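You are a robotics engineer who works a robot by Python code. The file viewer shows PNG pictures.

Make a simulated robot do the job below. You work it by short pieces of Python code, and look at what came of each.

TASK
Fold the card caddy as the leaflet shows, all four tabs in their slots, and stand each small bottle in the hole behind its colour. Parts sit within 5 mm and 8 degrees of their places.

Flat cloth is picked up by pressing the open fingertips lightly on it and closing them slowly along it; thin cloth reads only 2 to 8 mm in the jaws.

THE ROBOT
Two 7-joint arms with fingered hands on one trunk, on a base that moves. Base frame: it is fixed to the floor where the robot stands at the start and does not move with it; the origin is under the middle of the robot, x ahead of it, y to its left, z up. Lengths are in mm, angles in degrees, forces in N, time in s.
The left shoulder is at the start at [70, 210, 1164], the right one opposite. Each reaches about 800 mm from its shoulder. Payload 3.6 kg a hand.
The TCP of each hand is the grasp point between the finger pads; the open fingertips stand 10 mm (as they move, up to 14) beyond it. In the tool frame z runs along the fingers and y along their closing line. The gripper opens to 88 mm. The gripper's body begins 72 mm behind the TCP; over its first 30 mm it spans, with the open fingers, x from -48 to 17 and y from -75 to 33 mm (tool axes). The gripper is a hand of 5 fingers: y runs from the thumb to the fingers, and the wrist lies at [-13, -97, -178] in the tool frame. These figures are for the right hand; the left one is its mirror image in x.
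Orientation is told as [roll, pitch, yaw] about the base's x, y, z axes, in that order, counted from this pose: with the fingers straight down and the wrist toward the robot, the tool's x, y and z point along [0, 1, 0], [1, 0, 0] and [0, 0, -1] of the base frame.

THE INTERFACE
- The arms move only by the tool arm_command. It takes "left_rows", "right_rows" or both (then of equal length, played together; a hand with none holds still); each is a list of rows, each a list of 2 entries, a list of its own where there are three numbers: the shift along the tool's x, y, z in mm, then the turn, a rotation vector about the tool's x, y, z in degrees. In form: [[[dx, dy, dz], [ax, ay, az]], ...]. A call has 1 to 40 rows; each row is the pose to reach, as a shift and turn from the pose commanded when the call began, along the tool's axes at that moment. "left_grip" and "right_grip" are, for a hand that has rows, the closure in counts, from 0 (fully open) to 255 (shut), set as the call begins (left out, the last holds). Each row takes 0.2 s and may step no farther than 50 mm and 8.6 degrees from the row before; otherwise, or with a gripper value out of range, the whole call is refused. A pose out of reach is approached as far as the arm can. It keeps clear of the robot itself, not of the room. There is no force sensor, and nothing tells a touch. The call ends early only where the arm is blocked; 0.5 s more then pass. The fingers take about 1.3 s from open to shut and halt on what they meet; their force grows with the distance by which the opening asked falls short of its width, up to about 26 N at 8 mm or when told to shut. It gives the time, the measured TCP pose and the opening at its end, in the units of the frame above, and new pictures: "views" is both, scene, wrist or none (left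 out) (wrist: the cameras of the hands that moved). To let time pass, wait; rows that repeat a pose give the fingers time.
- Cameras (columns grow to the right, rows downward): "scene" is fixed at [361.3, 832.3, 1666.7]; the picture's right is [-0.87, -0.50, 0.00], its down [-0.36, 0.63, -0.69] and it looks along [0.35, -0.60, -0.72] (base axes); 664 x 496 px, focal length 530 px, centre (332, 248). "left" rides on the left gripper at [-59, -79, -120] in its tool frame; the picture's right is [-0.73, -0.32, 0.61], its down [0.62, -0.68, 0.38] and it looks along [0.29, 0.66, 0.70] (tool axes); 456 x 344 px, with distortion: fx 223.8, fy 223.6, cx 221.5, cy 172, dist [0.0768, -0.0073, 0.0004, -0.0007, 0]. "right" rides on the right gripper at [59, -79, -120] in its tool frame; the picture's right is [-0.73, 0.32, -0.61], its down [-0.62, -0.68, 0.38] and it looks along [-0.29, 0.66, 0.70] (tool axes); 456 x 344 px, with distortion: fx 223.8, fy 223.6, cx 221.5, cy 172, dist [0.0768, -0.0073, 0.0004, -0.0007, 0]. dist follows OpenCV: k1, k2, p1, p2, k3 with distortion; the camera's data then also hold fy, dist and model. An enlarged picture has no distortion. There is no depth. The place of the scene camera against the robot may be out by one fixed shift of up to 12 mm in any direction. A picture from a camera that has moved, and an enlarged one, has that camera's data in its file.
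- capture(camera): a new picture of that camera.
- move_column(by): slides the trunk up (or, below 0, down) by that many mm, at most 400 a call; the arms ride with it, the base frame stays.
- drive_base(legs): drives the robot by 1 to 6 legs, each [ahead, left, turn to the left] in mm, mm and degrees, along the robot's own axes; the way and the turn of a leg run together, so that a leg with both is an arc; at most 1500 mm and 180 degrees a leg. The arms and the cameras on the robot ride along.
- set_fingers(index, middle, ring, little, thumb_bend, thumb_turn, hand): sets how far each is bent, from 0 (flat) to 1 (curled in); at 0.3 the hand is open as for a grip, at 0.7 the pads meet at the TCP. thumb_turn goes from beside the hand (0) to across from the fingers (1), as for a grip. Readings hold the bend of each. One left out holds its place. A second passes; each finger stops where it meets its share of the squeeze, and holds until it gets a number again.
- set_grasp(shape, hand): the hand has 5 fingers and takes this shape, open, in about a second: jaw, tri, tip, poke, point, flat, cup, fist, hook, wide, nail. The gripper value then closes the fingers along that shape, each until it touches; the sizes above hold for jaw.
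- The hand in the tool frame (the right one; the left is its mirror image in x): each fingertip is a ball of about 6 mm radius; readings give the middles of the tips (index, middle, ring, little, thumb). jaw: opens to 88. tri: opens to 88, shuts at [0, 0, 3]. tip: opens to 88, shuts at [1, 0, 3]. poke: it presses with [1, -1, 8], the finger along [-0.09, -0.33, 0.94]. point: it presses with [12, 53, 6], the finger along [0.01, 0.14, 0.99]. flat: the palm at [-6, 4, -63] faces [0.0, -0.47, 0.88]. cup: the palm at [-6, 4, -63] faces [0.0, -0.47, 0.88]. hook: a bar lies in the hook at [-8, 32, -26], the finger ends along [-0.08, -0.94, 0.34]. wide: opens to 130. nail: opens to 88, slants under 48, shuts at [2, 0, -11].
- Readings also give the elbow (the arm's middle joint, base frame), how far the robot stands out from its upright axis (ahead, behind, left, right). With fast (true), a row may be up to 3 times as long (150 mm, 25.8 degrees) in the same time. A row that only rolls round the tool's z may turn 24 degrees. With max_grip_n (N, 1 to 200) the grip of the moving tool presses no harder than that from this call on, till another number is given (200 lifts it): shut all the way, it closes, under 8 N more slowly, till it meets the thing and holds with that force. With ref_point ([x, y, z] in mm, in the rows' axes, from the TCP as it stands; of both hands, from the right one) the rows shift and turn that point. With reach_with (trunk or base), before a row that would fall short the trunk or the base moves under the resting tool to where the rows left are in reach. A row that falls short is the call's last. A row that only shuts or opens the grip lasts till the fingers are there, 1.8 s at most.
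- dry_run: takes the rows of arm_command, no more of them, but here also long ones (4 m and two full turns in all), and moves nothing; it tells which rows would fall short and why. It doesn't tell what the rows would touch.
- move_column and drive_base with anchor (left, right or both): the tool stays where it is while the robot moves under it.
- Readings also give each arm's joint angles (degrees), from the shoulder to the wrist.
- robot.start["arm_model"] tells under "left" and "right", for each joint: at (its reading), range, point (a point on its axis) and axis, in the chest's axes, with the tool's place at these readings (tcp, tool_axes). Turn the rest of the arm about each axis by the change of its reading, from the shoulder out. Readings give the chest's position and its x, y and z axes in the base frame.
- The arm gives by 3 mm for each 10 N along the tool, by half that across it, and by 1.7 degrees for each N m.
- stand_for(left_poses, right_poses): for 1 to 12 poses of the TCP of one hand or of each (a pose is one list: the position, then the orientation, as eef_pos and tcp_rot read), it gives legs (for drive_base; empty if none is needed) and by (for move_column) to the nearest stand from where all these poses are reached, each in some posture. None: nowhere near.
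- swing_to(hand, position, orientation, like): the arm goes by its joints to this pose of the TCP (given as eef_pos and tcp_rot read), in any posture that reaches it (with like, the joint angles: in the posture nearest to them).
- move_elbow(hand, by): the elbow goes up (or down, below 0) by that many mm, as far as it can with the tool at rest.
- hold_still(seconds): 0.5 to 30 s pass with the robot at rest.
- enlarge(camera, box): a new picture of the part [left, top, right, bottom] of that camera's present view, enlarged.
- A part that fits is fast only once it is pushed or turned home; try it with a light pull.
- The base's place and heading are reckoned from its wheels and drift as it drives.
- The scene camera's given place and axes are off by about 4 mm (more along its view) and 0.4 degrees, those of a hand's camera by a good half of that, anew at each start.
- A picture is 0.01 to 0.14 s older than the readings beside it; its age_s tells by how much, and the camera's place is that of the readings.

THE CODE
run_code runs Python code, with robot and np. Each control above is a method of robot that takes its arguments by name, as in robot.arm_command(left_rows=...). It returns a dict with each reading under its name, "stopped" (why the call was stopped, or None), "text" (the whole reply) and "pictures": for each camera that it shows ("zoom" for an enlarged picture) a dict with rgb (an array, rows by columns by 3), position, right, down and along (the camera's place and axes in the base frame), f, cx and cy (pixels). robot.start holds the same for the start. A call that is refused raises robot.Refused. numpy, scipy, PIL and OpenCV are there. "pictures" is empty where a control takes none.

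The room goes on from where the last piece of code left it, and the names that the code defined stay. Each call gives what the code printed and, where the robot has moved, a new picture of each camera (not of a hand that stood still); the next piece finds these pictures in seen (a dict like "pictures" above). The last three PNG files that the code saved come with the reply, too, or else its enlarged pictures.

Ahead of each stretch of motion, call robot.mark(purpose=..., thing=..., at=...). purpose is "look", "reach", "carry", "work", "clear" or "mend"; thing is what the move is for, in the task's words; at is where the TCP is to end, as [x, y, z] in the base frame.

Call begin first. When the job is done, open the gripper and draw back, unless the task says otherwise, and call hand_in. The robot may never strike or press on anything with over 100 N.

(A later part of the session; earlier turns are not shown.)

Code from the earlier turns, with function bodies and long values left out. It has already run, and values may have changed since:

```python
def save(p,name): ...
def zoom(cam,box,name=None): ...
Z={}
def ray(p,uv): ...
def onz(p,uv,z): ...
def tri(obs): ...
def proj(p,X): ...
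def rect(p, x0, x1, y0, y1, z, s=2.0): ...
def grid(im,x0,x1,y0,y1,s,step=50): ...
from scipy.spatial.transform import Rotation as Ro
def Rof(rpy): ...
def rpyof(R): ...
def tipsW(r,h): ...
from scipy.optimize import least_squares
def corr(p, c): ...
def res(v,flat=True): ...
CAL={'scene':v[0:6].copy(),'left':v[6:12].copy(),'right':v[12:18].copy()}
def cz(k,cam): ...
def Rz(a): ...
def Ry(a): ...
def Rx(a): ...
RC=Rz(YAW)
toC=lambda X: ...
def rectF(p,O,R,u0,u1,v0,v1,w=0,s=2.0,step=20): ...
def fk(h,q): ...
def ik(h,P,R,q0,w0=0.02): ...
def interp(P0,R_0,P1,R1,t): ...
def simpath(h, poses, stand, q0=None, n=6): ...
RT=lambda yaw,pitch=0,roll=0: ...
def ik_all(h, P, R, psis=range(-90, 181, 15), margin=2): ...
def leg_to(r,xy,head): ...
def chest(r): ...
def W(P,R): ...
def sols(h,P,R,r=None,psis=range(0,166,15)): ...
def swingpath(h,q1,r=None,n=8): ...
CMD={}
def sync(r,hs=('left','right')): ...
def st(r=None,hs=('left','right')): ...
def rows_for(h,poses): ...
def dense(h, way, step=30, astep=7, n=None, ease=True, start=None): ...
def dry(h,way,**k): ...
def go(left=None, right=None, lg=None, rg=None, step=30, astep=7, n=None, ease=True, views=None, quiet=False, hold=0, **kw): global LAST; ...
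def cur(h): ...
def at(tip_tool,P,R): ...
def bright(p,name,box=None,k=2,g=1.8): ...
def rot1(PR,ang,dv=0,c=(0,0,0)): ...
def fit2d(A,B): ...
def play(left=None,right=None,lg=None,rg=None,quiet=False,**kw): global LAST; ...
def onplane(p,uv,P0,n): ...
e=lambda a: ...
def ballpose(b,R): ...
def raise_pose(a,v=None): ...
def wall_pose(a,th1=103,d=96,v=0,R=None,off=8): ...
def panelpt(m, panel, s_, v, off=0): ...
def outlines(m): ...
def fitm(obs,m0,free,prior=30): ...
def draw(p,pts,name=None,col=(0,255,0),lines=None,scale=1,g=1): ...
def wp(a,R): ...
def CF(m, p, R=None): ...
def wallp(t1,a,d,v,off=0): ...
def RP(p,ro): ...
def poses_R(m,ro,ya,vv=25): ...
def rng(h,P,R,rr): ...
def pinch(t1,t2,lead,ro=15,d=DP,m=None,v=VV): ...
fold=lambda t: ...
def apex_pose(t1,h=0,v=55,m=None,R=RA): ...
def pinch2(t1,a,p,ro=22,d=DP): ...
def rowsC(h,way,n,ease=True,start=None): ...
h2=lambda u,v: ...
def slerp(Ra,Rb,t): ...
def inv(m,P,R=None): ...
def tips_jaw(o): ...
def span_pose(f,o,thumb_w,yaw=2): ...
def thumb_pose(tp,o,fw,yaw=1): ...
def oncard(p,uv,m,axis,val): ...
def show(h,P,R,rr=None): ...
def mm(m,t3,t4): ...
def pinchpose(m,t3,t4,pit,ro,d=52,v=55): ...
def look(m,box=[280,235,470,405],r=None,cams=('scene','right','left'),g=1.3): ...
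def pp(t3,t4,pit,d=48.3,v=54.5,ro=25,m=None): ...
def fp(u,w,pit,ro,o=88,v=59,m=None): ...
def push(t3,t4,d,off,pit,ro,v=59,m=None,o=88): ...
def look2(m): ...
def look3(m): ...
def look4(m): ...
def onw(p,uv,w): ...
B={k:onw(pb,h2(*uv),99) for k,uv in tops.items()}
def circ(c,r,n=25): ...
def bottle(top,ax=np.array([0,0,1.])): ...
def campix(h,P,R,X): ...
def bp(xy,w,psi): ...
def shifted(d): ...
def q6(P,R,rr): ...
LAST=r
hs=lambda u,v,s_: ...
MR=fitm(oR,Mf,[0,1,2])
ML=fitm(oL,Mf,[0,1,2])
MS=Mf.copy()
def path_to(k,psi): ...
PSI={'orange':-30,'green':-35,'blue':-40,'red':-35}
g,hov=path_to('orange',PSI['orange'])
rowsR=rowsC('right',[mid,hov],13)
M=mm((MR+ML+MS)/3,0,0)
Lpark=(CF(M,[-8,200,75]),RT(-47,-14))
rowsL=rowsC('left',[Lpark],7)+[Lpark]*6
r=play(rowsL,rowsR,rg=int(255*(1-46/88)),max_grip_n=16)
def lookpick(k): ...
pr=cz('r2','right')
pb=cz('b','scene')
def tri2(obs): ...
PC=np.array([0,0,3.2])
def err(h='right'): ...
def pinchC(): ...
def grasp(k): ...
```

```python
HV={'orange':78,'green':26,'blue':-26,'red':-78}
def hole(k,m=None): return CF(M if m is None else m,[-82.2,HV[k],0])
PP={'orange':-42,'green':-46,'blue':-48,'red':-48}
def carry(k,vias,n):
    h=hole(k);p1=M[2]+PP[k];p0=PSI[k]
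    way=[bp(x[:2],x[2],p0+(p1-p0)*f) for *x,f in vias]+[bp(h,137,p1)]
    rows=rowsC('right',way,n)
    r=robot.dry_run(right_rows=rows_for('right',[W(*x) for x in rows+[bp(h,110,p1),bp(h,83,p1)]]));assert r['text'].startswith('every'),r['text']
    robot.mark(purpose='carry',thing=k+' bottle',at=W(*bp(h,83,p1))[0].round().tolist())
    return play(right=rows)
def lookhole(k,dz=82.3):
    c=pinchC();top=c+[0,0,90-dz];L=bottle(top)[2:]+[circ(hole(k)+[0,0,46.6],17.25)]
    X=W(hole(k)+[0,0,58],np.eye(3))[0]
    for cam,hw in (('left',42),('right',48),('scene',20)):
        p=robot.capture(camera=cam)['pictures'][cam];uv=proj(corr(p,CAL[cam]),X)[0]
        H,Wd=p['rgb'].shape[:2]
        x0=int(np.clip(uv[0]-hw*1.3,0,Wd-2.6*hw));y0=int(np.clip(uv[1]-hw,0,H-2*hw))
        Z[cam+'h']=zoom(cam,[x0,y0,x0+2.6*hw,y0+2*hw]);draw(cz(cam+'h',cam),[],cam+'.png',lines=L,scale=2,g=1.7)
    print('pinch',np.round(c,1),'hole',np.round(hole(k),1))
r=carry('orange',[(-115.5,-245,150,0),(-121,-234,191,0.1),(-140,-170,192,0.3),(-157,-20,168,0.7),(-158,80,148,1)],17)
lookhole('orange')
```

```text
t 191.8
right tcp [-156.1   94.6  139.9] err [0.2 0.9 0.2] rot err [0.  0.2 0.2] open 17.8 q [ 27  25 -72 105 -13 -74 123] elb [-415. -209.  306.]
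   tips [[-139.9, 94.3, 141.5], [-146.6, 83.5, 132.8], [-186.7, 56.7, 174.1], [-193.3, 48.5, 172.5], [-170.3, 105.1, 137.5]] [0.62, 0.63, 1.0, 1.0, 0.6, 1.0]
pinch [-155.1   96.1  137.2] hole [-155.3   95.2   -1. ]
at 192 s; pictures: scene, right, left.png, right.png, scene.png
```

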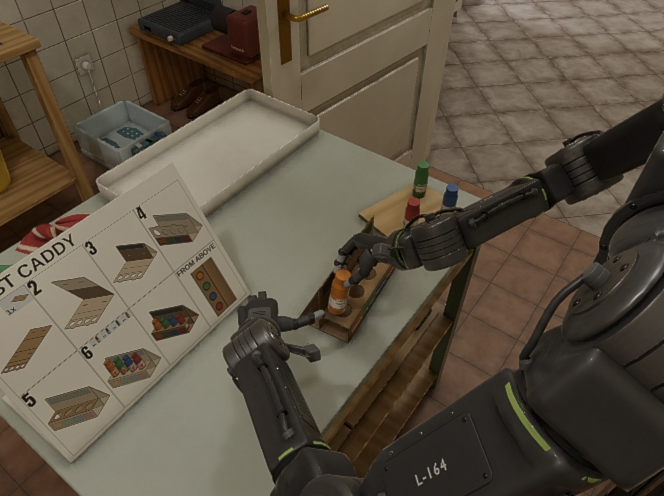

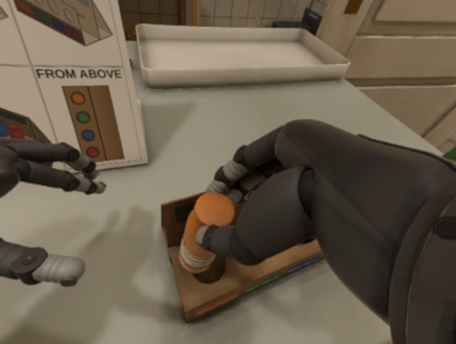

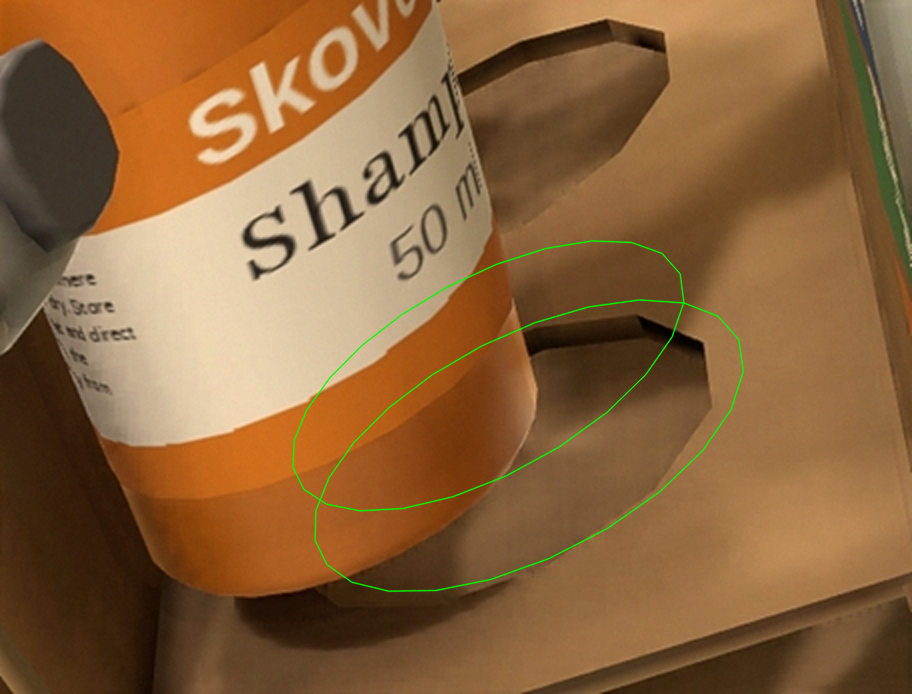

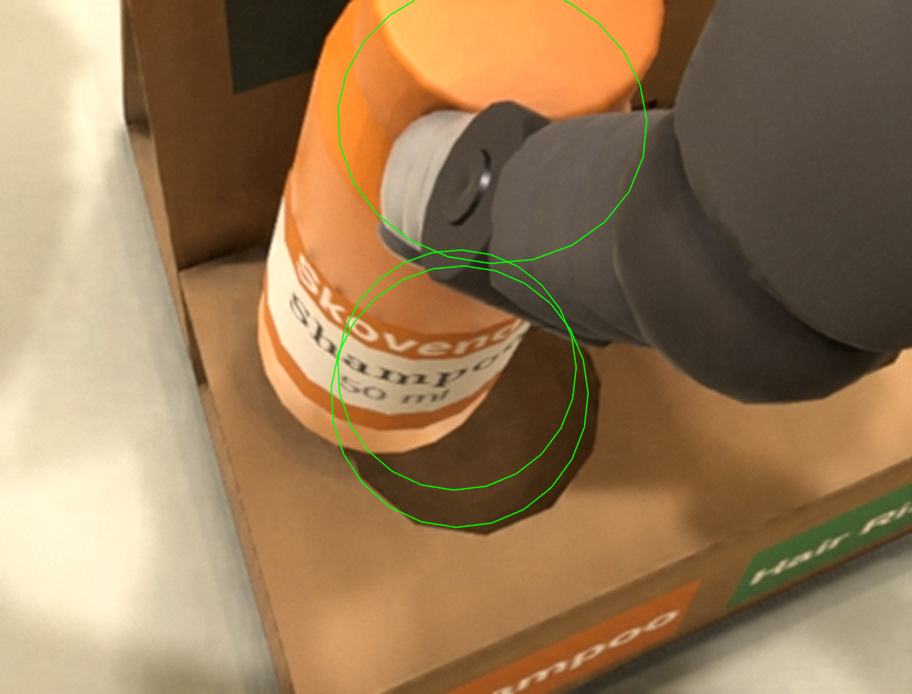

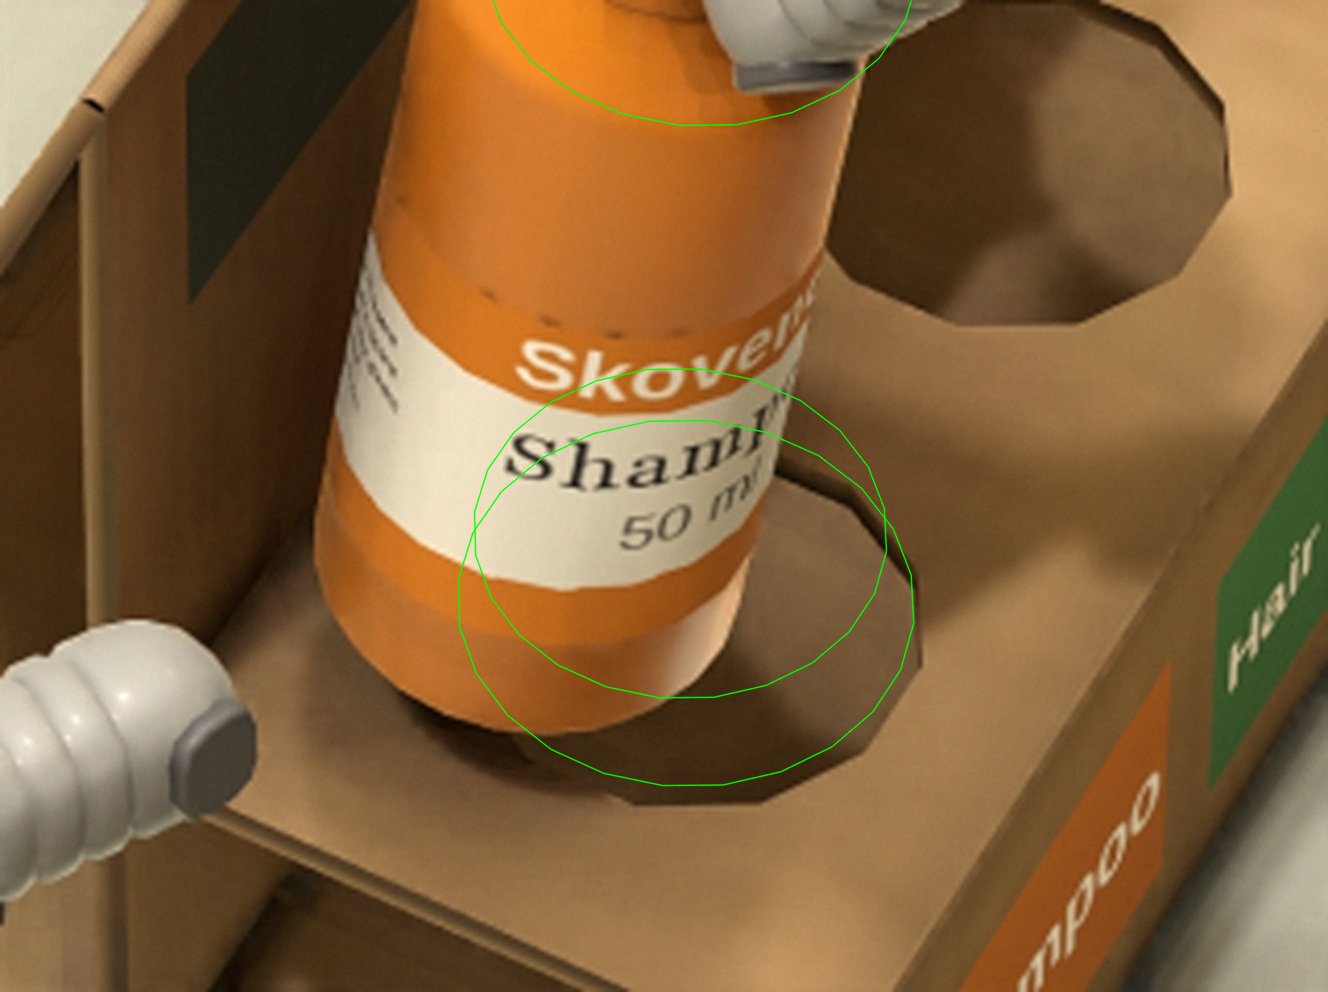

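```python
def rayC(p,uv):
    o,d=ray(p,uv);d=d@RC;return toC(o),d/np.linalg.norm(d)
def fithole(p,pts,w=45.6,c0=None):
    X=np.array([onw(p,h2(*uv),w) for uv in pts])
    s_=least_squares(lambda c:np.linalg.norm(X[:,:2]-c,axis=1)-17.3,c0[:2]);return np.r_[s_.x,0],np.abs(s_.fun).max()
def fitbottle(data,top0,shift):
    def f(x):
        top=x[:3];ax=np.array([x[3],x[4],1]);ax/=np.linalg.norm(ax);o_=[]
        for cam,D in data.items():
            p=cz(cam+'h',cam)
            for kind,pts in D.items():
                for uv in pts:
                    o,d=rayC(p,h2(*uv));o=o+shift[cam]
                    if kind=='side':
                        n=np.cross(d,ax);n/=np.linalg.norm(n);o_.append(abs((o-top)@n)-15.8)
                    else:
                        c,rr=(top,13) if kind=='top' else (top-ax*89.3,15.2)
                        X=o+d*((c-o)@ax)/(d@ax);o_.append(np.linalg.norm(X-c)-rr)
        return np.array(o_)
    s_=least_squares(f,np.r_[top0,0,0]);ax=np.array([s_.x[3],s_.x[4],1]);ax/=np.linalg.norm(ax)
    print('top',np.round(s_.x[:3],1),'bottom',np.round(s_.x[:3]-90*ax,1),'tilt',np.round(np.degrees(ax[:2]),1),'res',np.round(np.abs(s_.fun).max(),2));return s_.x[:3],ax
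HP={'left':[(638,316),(704,343),(711,406),(655,495),(530,327)],'right':[(598,390),(596,440),(563,490),(487,534),(420,523),(355,460),(587,342)],'scene':[(853,498),(912,578),(922,662),(866,755),(760,803),(620,803),(780,462)]}
h0=hole('orange');shift={}
for cam,pts in HP.items():
    c,e_=fithole(cz(cam+'h',cam),pts,c0=h0);shift[cam]=np.r_[h0[:2]-c[:2],0];print(cam,np.round(c,1),round(e_,2))
data={'left':{'side':[(47,310),(100,440),(150,552),(440,10),(490,220),(520,330)],'bot':[(160,570),(230,596),(320,586),(420,545),(500,482),(535,415)]},
'right':{'side':[(322,50),(290,170),(262,290),(522,330),(495,385)],'bot':[(262,360),(300,425),(370,452),(440,440),(480,405)],'top':[(380,10),(405,58),(450,92),(520,110),(590,106),(640,78),(662,30)]},
'scene':{'side':[(415,10),(372,220),(335,420),(315,540),(862,80),(820,270),(775,470),(748,580)],'bot':[(330,620),(400,690),(540,735),(660,705),(728,645)]}}
top,ax=fitbottle(data,pinchC()+[0,0,8],shift)
print(LAST['right_fingertips'])
Z['b']=zoom('scene',[322,232,382,322]);draw(cz('b','scene'),list(tipsW(LAST,'right')),'b.png',scale=2,g=1.7)
Z['r2']=zoom('right',[165,150,275,270]);draw(cz('r2','right'),list(tipsW(LAST,'right')),'r2.png',scale=2,g=1.7)
```

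```text
left [-153.5   96.2    0. ] 0.54
right [-156.3   93.8    0. ] 0.3
scene [-157.2   96.8    0. ] 0.33
top [-153.9   96.5  145.6] bottom [-147.8  106.5   56.4] tilt [-3.9 -6.4] res 0.99
[[8.4, 13.5, 3.6], [-7.0, 14.1, 3.8], [-21.2, -3.7, -55.4], [-30.8, -4.5, -60.0], [-0.9, -17.7, 2.4]]
at 192 s; pictures: b.png, r2.png
```

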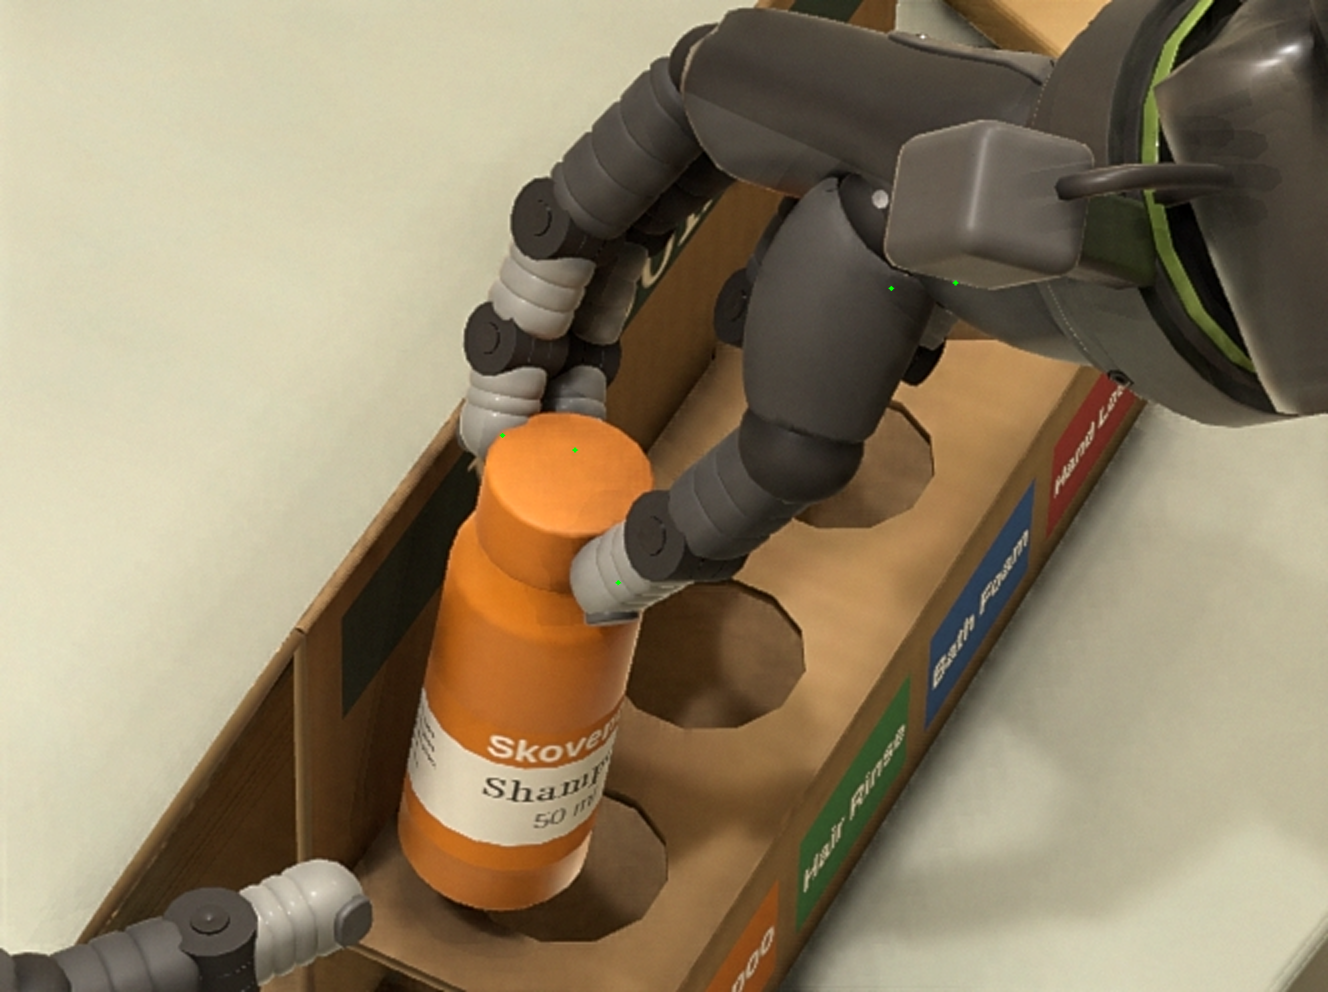

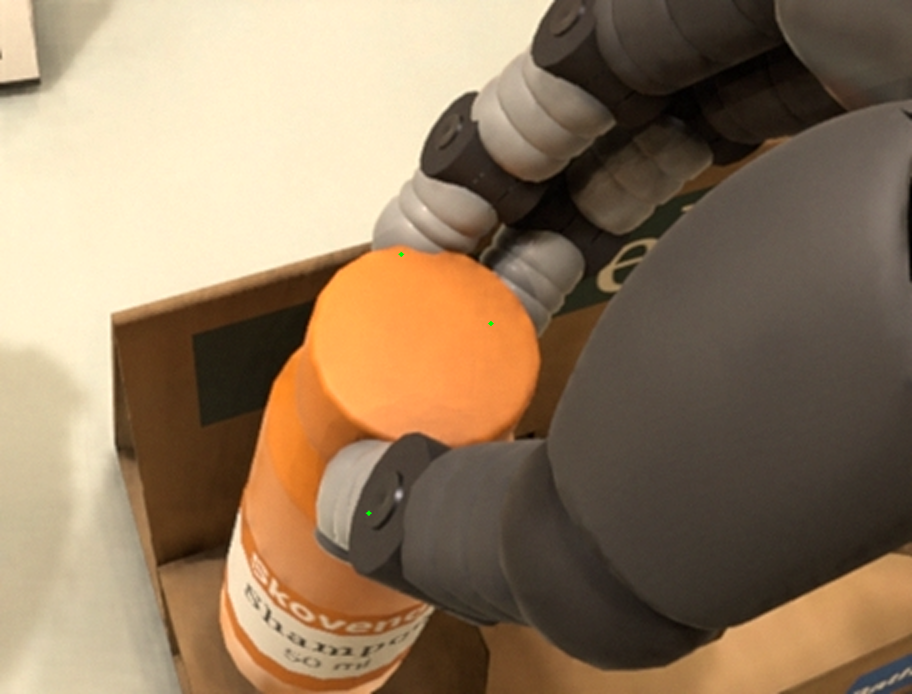

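```python
def align(top,ax,h,wtop):
    P,R=cur('right');k_=np.cross(ax,[0,0,1.]);Rr=Ro.from_rotvec(k_/max(np.linalg.norm(k_),1e-9)*np.arcsin(np.linalg.norm(k_))).as_matrix()
    return (np.array([h[0],h[1],wtop])+Rr@(P-top),Rr@R)
rows=rowsC('right',[align(top,ax,h0,90+52)],2,ease=False)+[align(top,ax,h0,90+w_) for w_ in (48,44,39.5)]
r=play(right=rows)
lookhole('orange')
```

```text
t 193.4
right tcp [-157.9   92.1  125.5] err [0.1 0.2 1.5] rot err [-0.1  0.2  0. ] open 17.8 q [ 29  22 -73 102 -10 -79 119] elb [-404. -196.  306.]
   tips [[-141.6, 91.8, 126.1], [-148.9, 80.2, 119.1], [-186.1, 58.6, 165.7], [-192.8, 50.3, 165.6], [-172.3, 102.7, 123.5]] [0.62, 0.63, 1.0, 1.0, 0.59, 1.0]
pinch [-157.1   93.2  122.6] hole [-155.3   95.2   -1. ]
at 193 s; pictures: scene, right, left.png, right.png, scene.png
```

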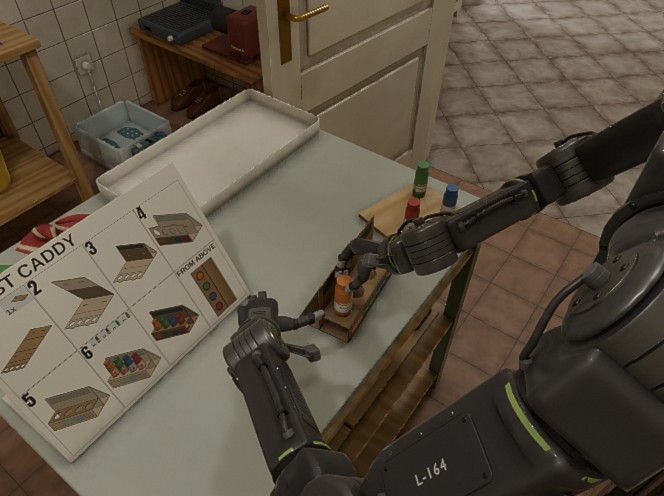

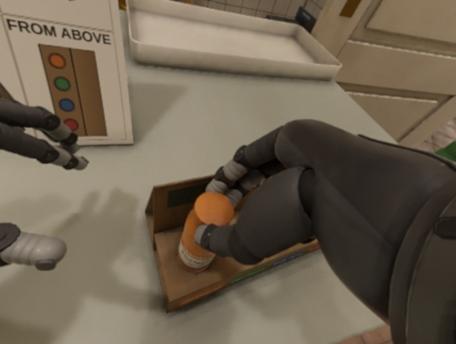

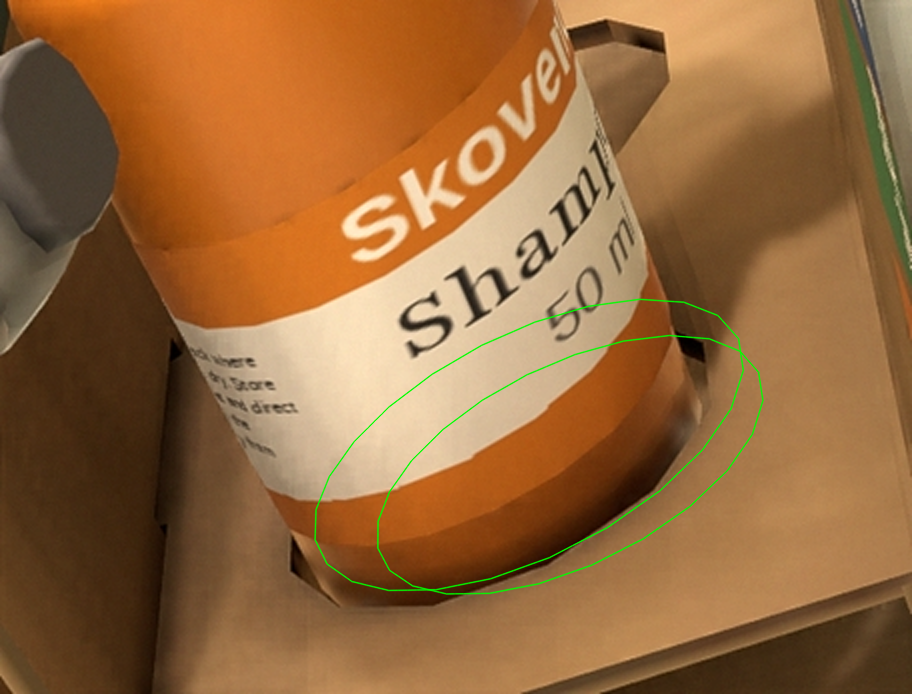

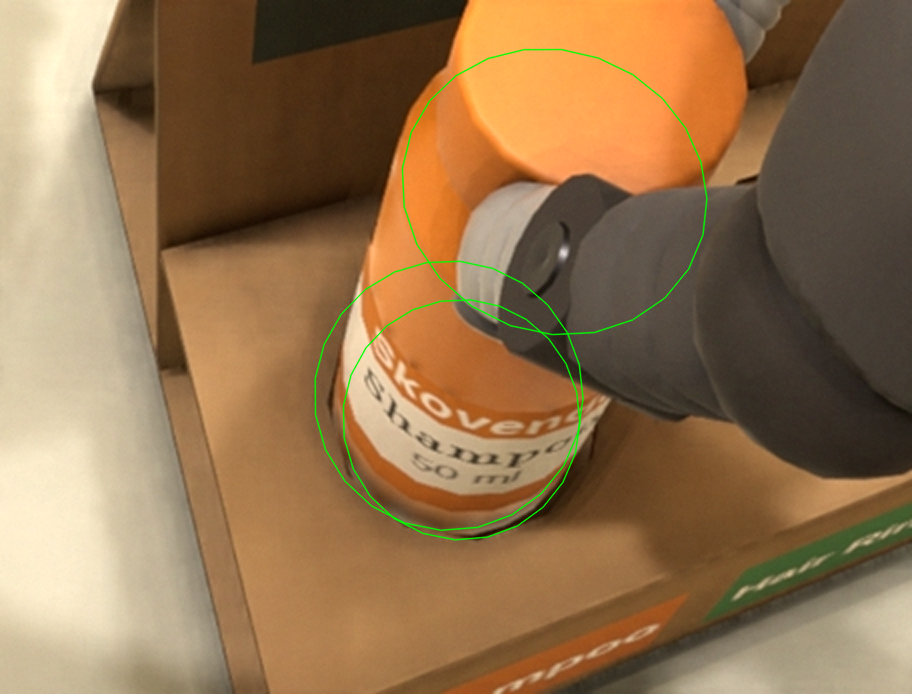

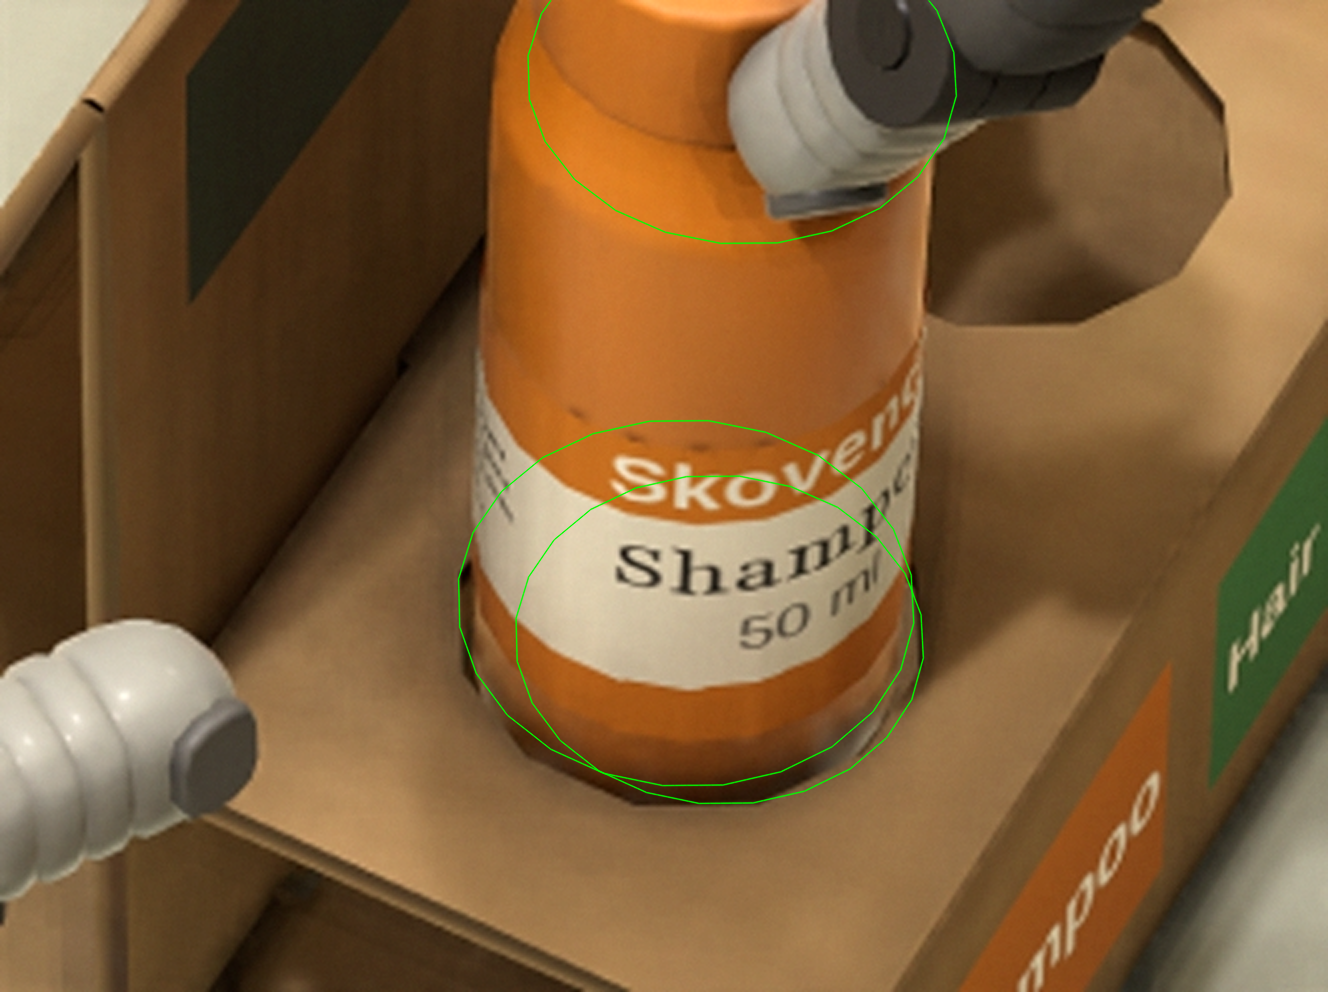

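```python
P,R=cur('right')
r=go(right=[(P+[0,0,-40.5],R)],n=5)
lookhole('orange')
```

```text
t 194.8 rows 5
right tcp [-156.8   92.3   85.5] err [1.3 0.5 2. ] rot err [-0.1  0.2  0. ] open 18.0 q [ 27  20 -74  94 -13 -72 121] elb [-416. -187.  298.]
   tips [[-140.5, 92.1, 86.1], [-147.8, 80.4, 79.1], [-184.9, 58.8, 125.7], [-191.6, 50.5, 125.6], [-171.2, 103.7, 84.0]] [0.62, 0.63, 1.0, 1.0, 0.59, 1.0]
pinch [-155.9   93.4   82.6] hole [-155.3   95.2   -1. ]
at 195 s; pictures: scene, right, left.png, right.png, scene.png
```

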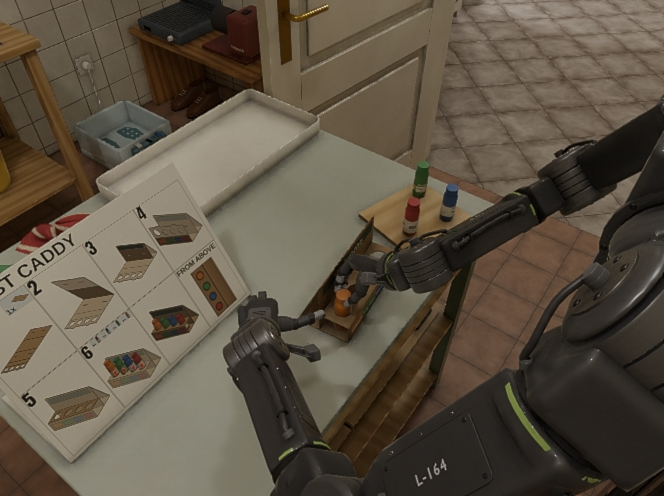

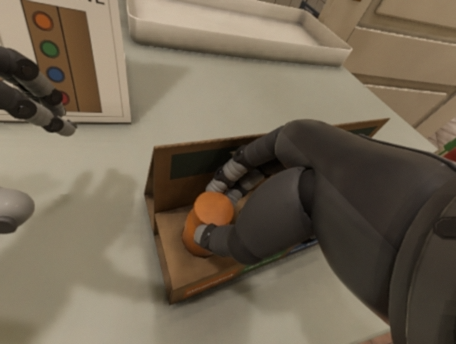

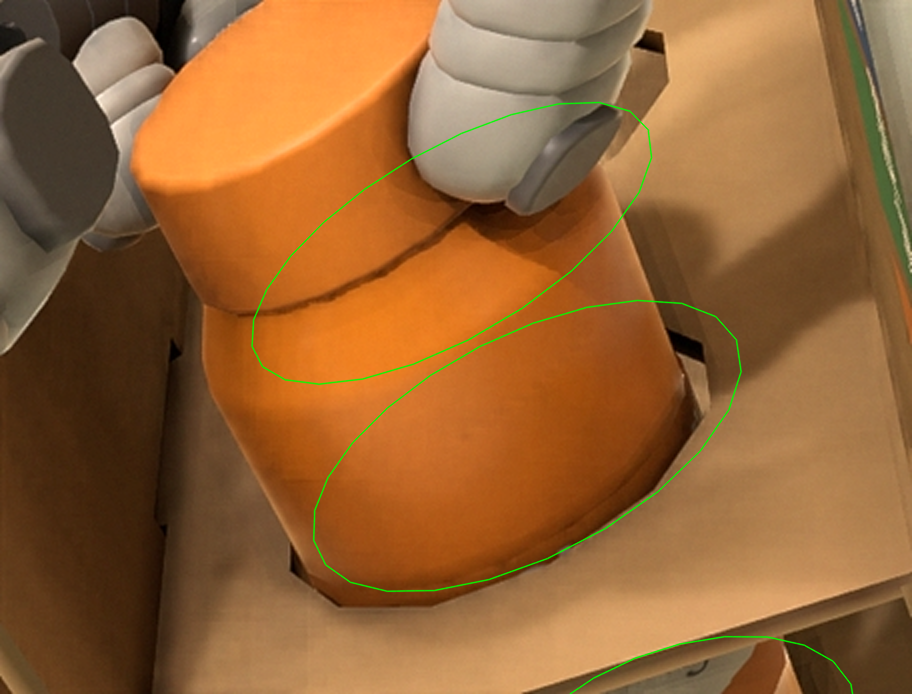

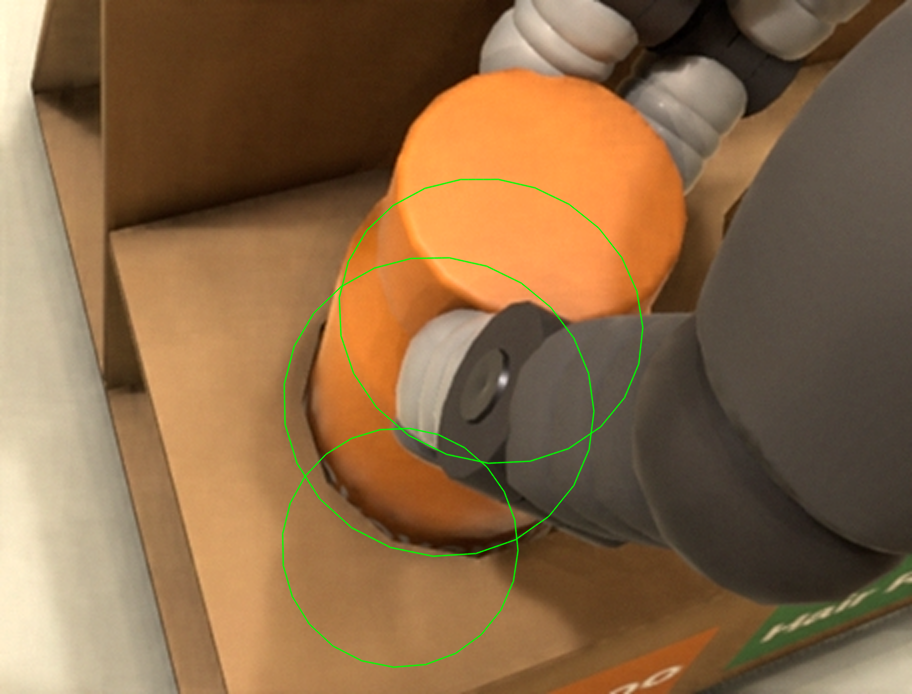

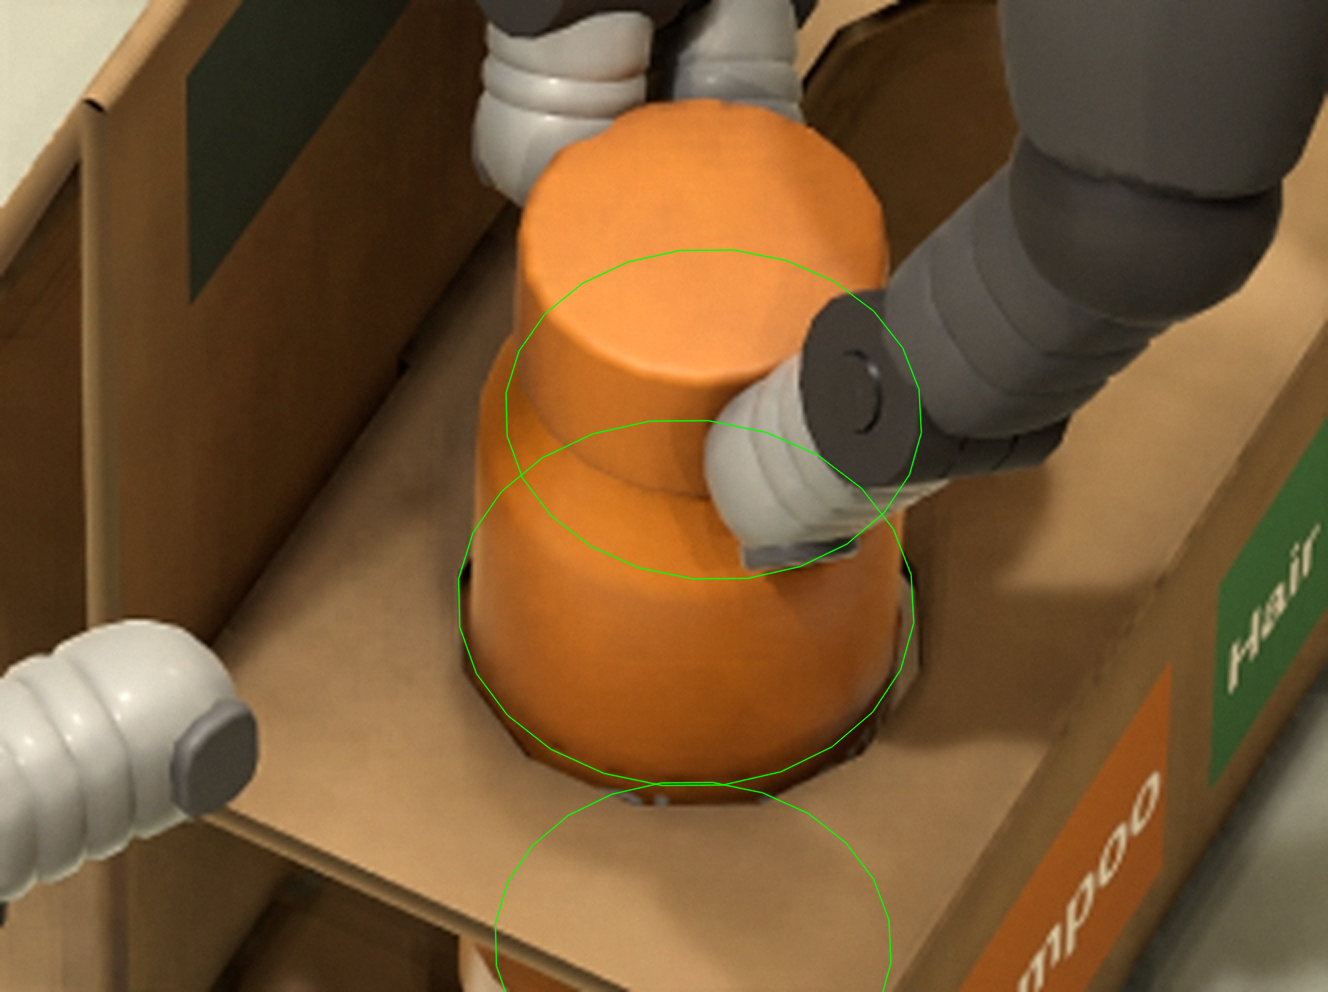

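```python
Z['l2']=zoom('left',[325,85,445,175]);draw(cz('l2','left'),[],'l2.png',scale=2,g=2.4,lines=[circ(hole('orange')+[1.8,1,1.1],15.5)])
def release_to(k,vias,n):
    P,R=cur('right');rows=[(P,R)]*2
    up=(P+[0,0,22]-R[:,2]*12,R)
    if k:
        g,hov=path_to(k,PSI[k]);way=[up]+[(np.array(x[:3],float),slerp(R,hov[1],x[3])) for x in vias]+[hov]
    else: way=[up]+vias
    rows+=rowsC('right',way,n)
    r=robot.dry_run(right_rows=rows_for('right',[W(*x) for x in rows]));assert r['text'].startswith('every'),r['text']
    return rows
rows=release_to('green',[(-172,50,138,0.2),(-165,-120,145,0.6)],15)
for P,R in rows: print(np.round(P),np.round(inv(M,P+R@np.array([7,27,3]))),np.round(P+R@np.array([-7,27,3])))
```

```text
[-158.   92.   84.] [-60.  63.  85.] [-139.   72.   78.]
[-158.   92.   84.] [-60.  63.  85.] [-139.   72.   78.]
[-160.   89.  105.] [-63.  60. 106.] [-141.   70.   99.]
[-165.   75.  123.] [-69.  47. 125.] [-145.   56.  118.]
[-172.   50.  138.] [-79.  23. 140.] [-152.   31.  132.]
[-171.   18.  139.] [-82.  -9. 141.] [-151.   -2.  134.]
[-169.  -17.  141.] [-85. -44. 143.] [-150.  -37.  135.]
[-168.  -54.  142.] [-88. -81. 144.] [-148.  -73.  136.]
[-166.  -92.  144.] [ -91. -119.  146.] [-147. -111.  138.]
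[-162. -130.  144.] [ -92. -157.  147.] [-143. -149.  138.]
[-152. -166.  142.] [ -86. -194.  144.] [-132. -185.  136.]
[-141. -202.  140.] [ -80. -231.  142.] [-122. -221.  134.]
[-132. -235.  138.] [ -75. -265.  140.] [-112. -254.  132.]
[-123. -267.  136.] [ -70. -298.  138.] [-103. -286.  130.]
[-114. -295.  134.] [ -65. -327.  136.] [ -95. -314.  128.]
[-107. -320.  133.] [ -61. -353.  135.] [ -88. -339.  126.]
[-101. -341.  131.] [ -58. -374.  134.] [ -82. -360.  125.]
at 195 s; pictures: scene, l2.png
```

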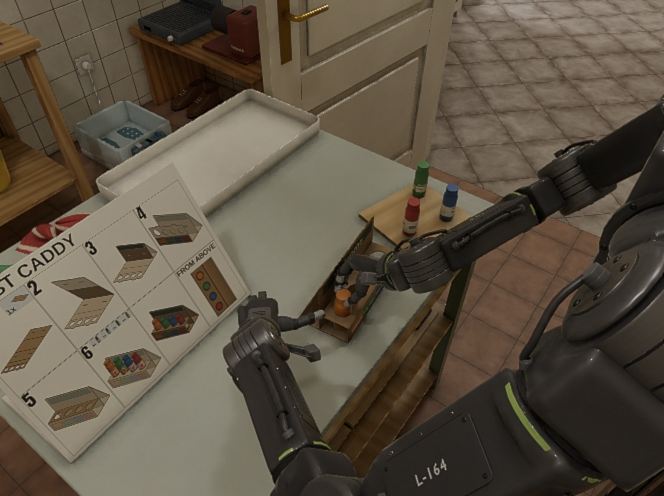

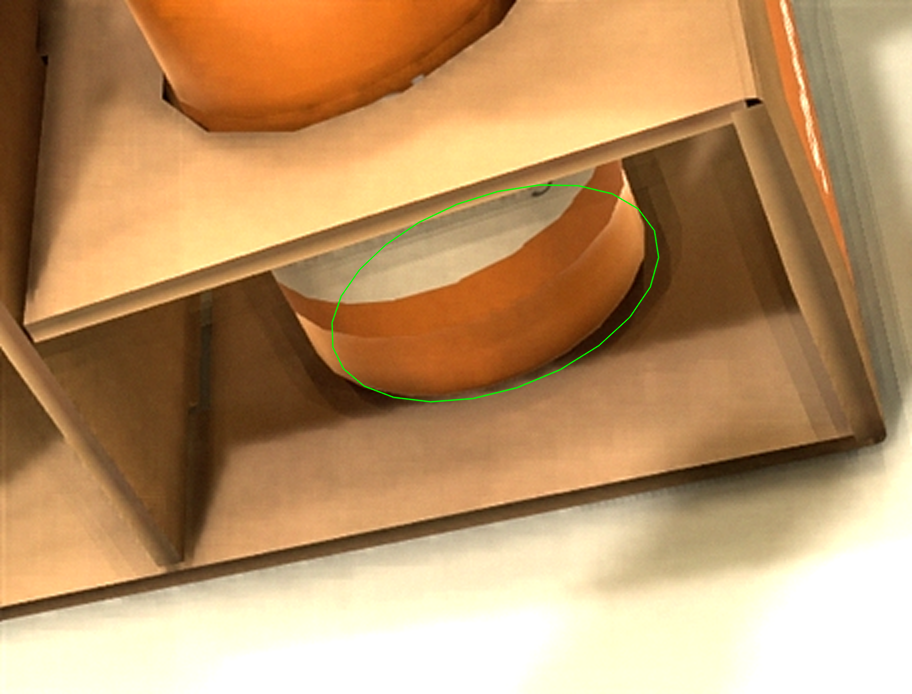

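```python
def release_to(k,vias,n):
    P,R=cur('right');y=R[:,1]
    rows=[(P+[0,0,-0.8],R),(P+[0,0,-0.8]-1.5*y,R),(P+[0,0,5]-3*y-R[:,2]*3,R)]
    up=(P+[0,0,24]-R[:,2]*12-3*y,R)
    if k:
        g,hov=path_to(k,PSI[k]);way=[up]+[(np.array(x[:3],float),slerp(R,hov[1],x[3])) for x in vias]+[hov]
    else: way=[up]+vias
    rows+=rowsC('right',way,n,start=rows[-1])
    r=robot.dry_run(right_rows=rows_for('right',[W(*x) for x in rows]));assert r['text'].startswith('every'),r['text']
    return rows
OP=int(255*(1-41/88))
def leave(done,k,vias,n):
    rows=release_to(k,vias,n)
    robot.mark(purpose='clear',thing=done+' bottle',at=W(*rows[4])[0].round().tolist())
    if k is None: return play(right=rows,rg=OP)
    play(right=rows[:5],rg=OP,quiet=True)
    robot.mark(purpose='reach',thing=k+' bottle',at=W(*bp(B[k],91.4,PSI[k]))[0].round().tolist())
    return play(right=rows[5:])
r=leave('orange','green',[(-172,50,138,0.2),(-165,-120,145,0.6)],15)
lookpick('green')
Z['a']=zoom('scene',[285,225,445,375]);draw(cz('a','scene'),[],'a.png',lines=outlines(MS),scale=2,g=1.4)
```

```text
t 201.0
right tcp [-100.6 -342.9  132.4] err [ 0.7 -2.   1.1] rot err [ 0.2  0.1 -0. ] open 40.7 q [ 37  70 -75  78  20  -6 112] elb [-474. -381.  461.]
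   tips [[-75.0, -351.8, 133.0], [-81.7, -361.9, 124.8], [-130.5, -375.3, 157.9], [-137.1, -382.9, 158.2], [-121.8, -326.2, 129.5]] [0.51, 0.52, 0.95, 0.96, 0.52, 1.0]
at 201 s; pictures: scene, right, r2.png, b.png, a.png
```

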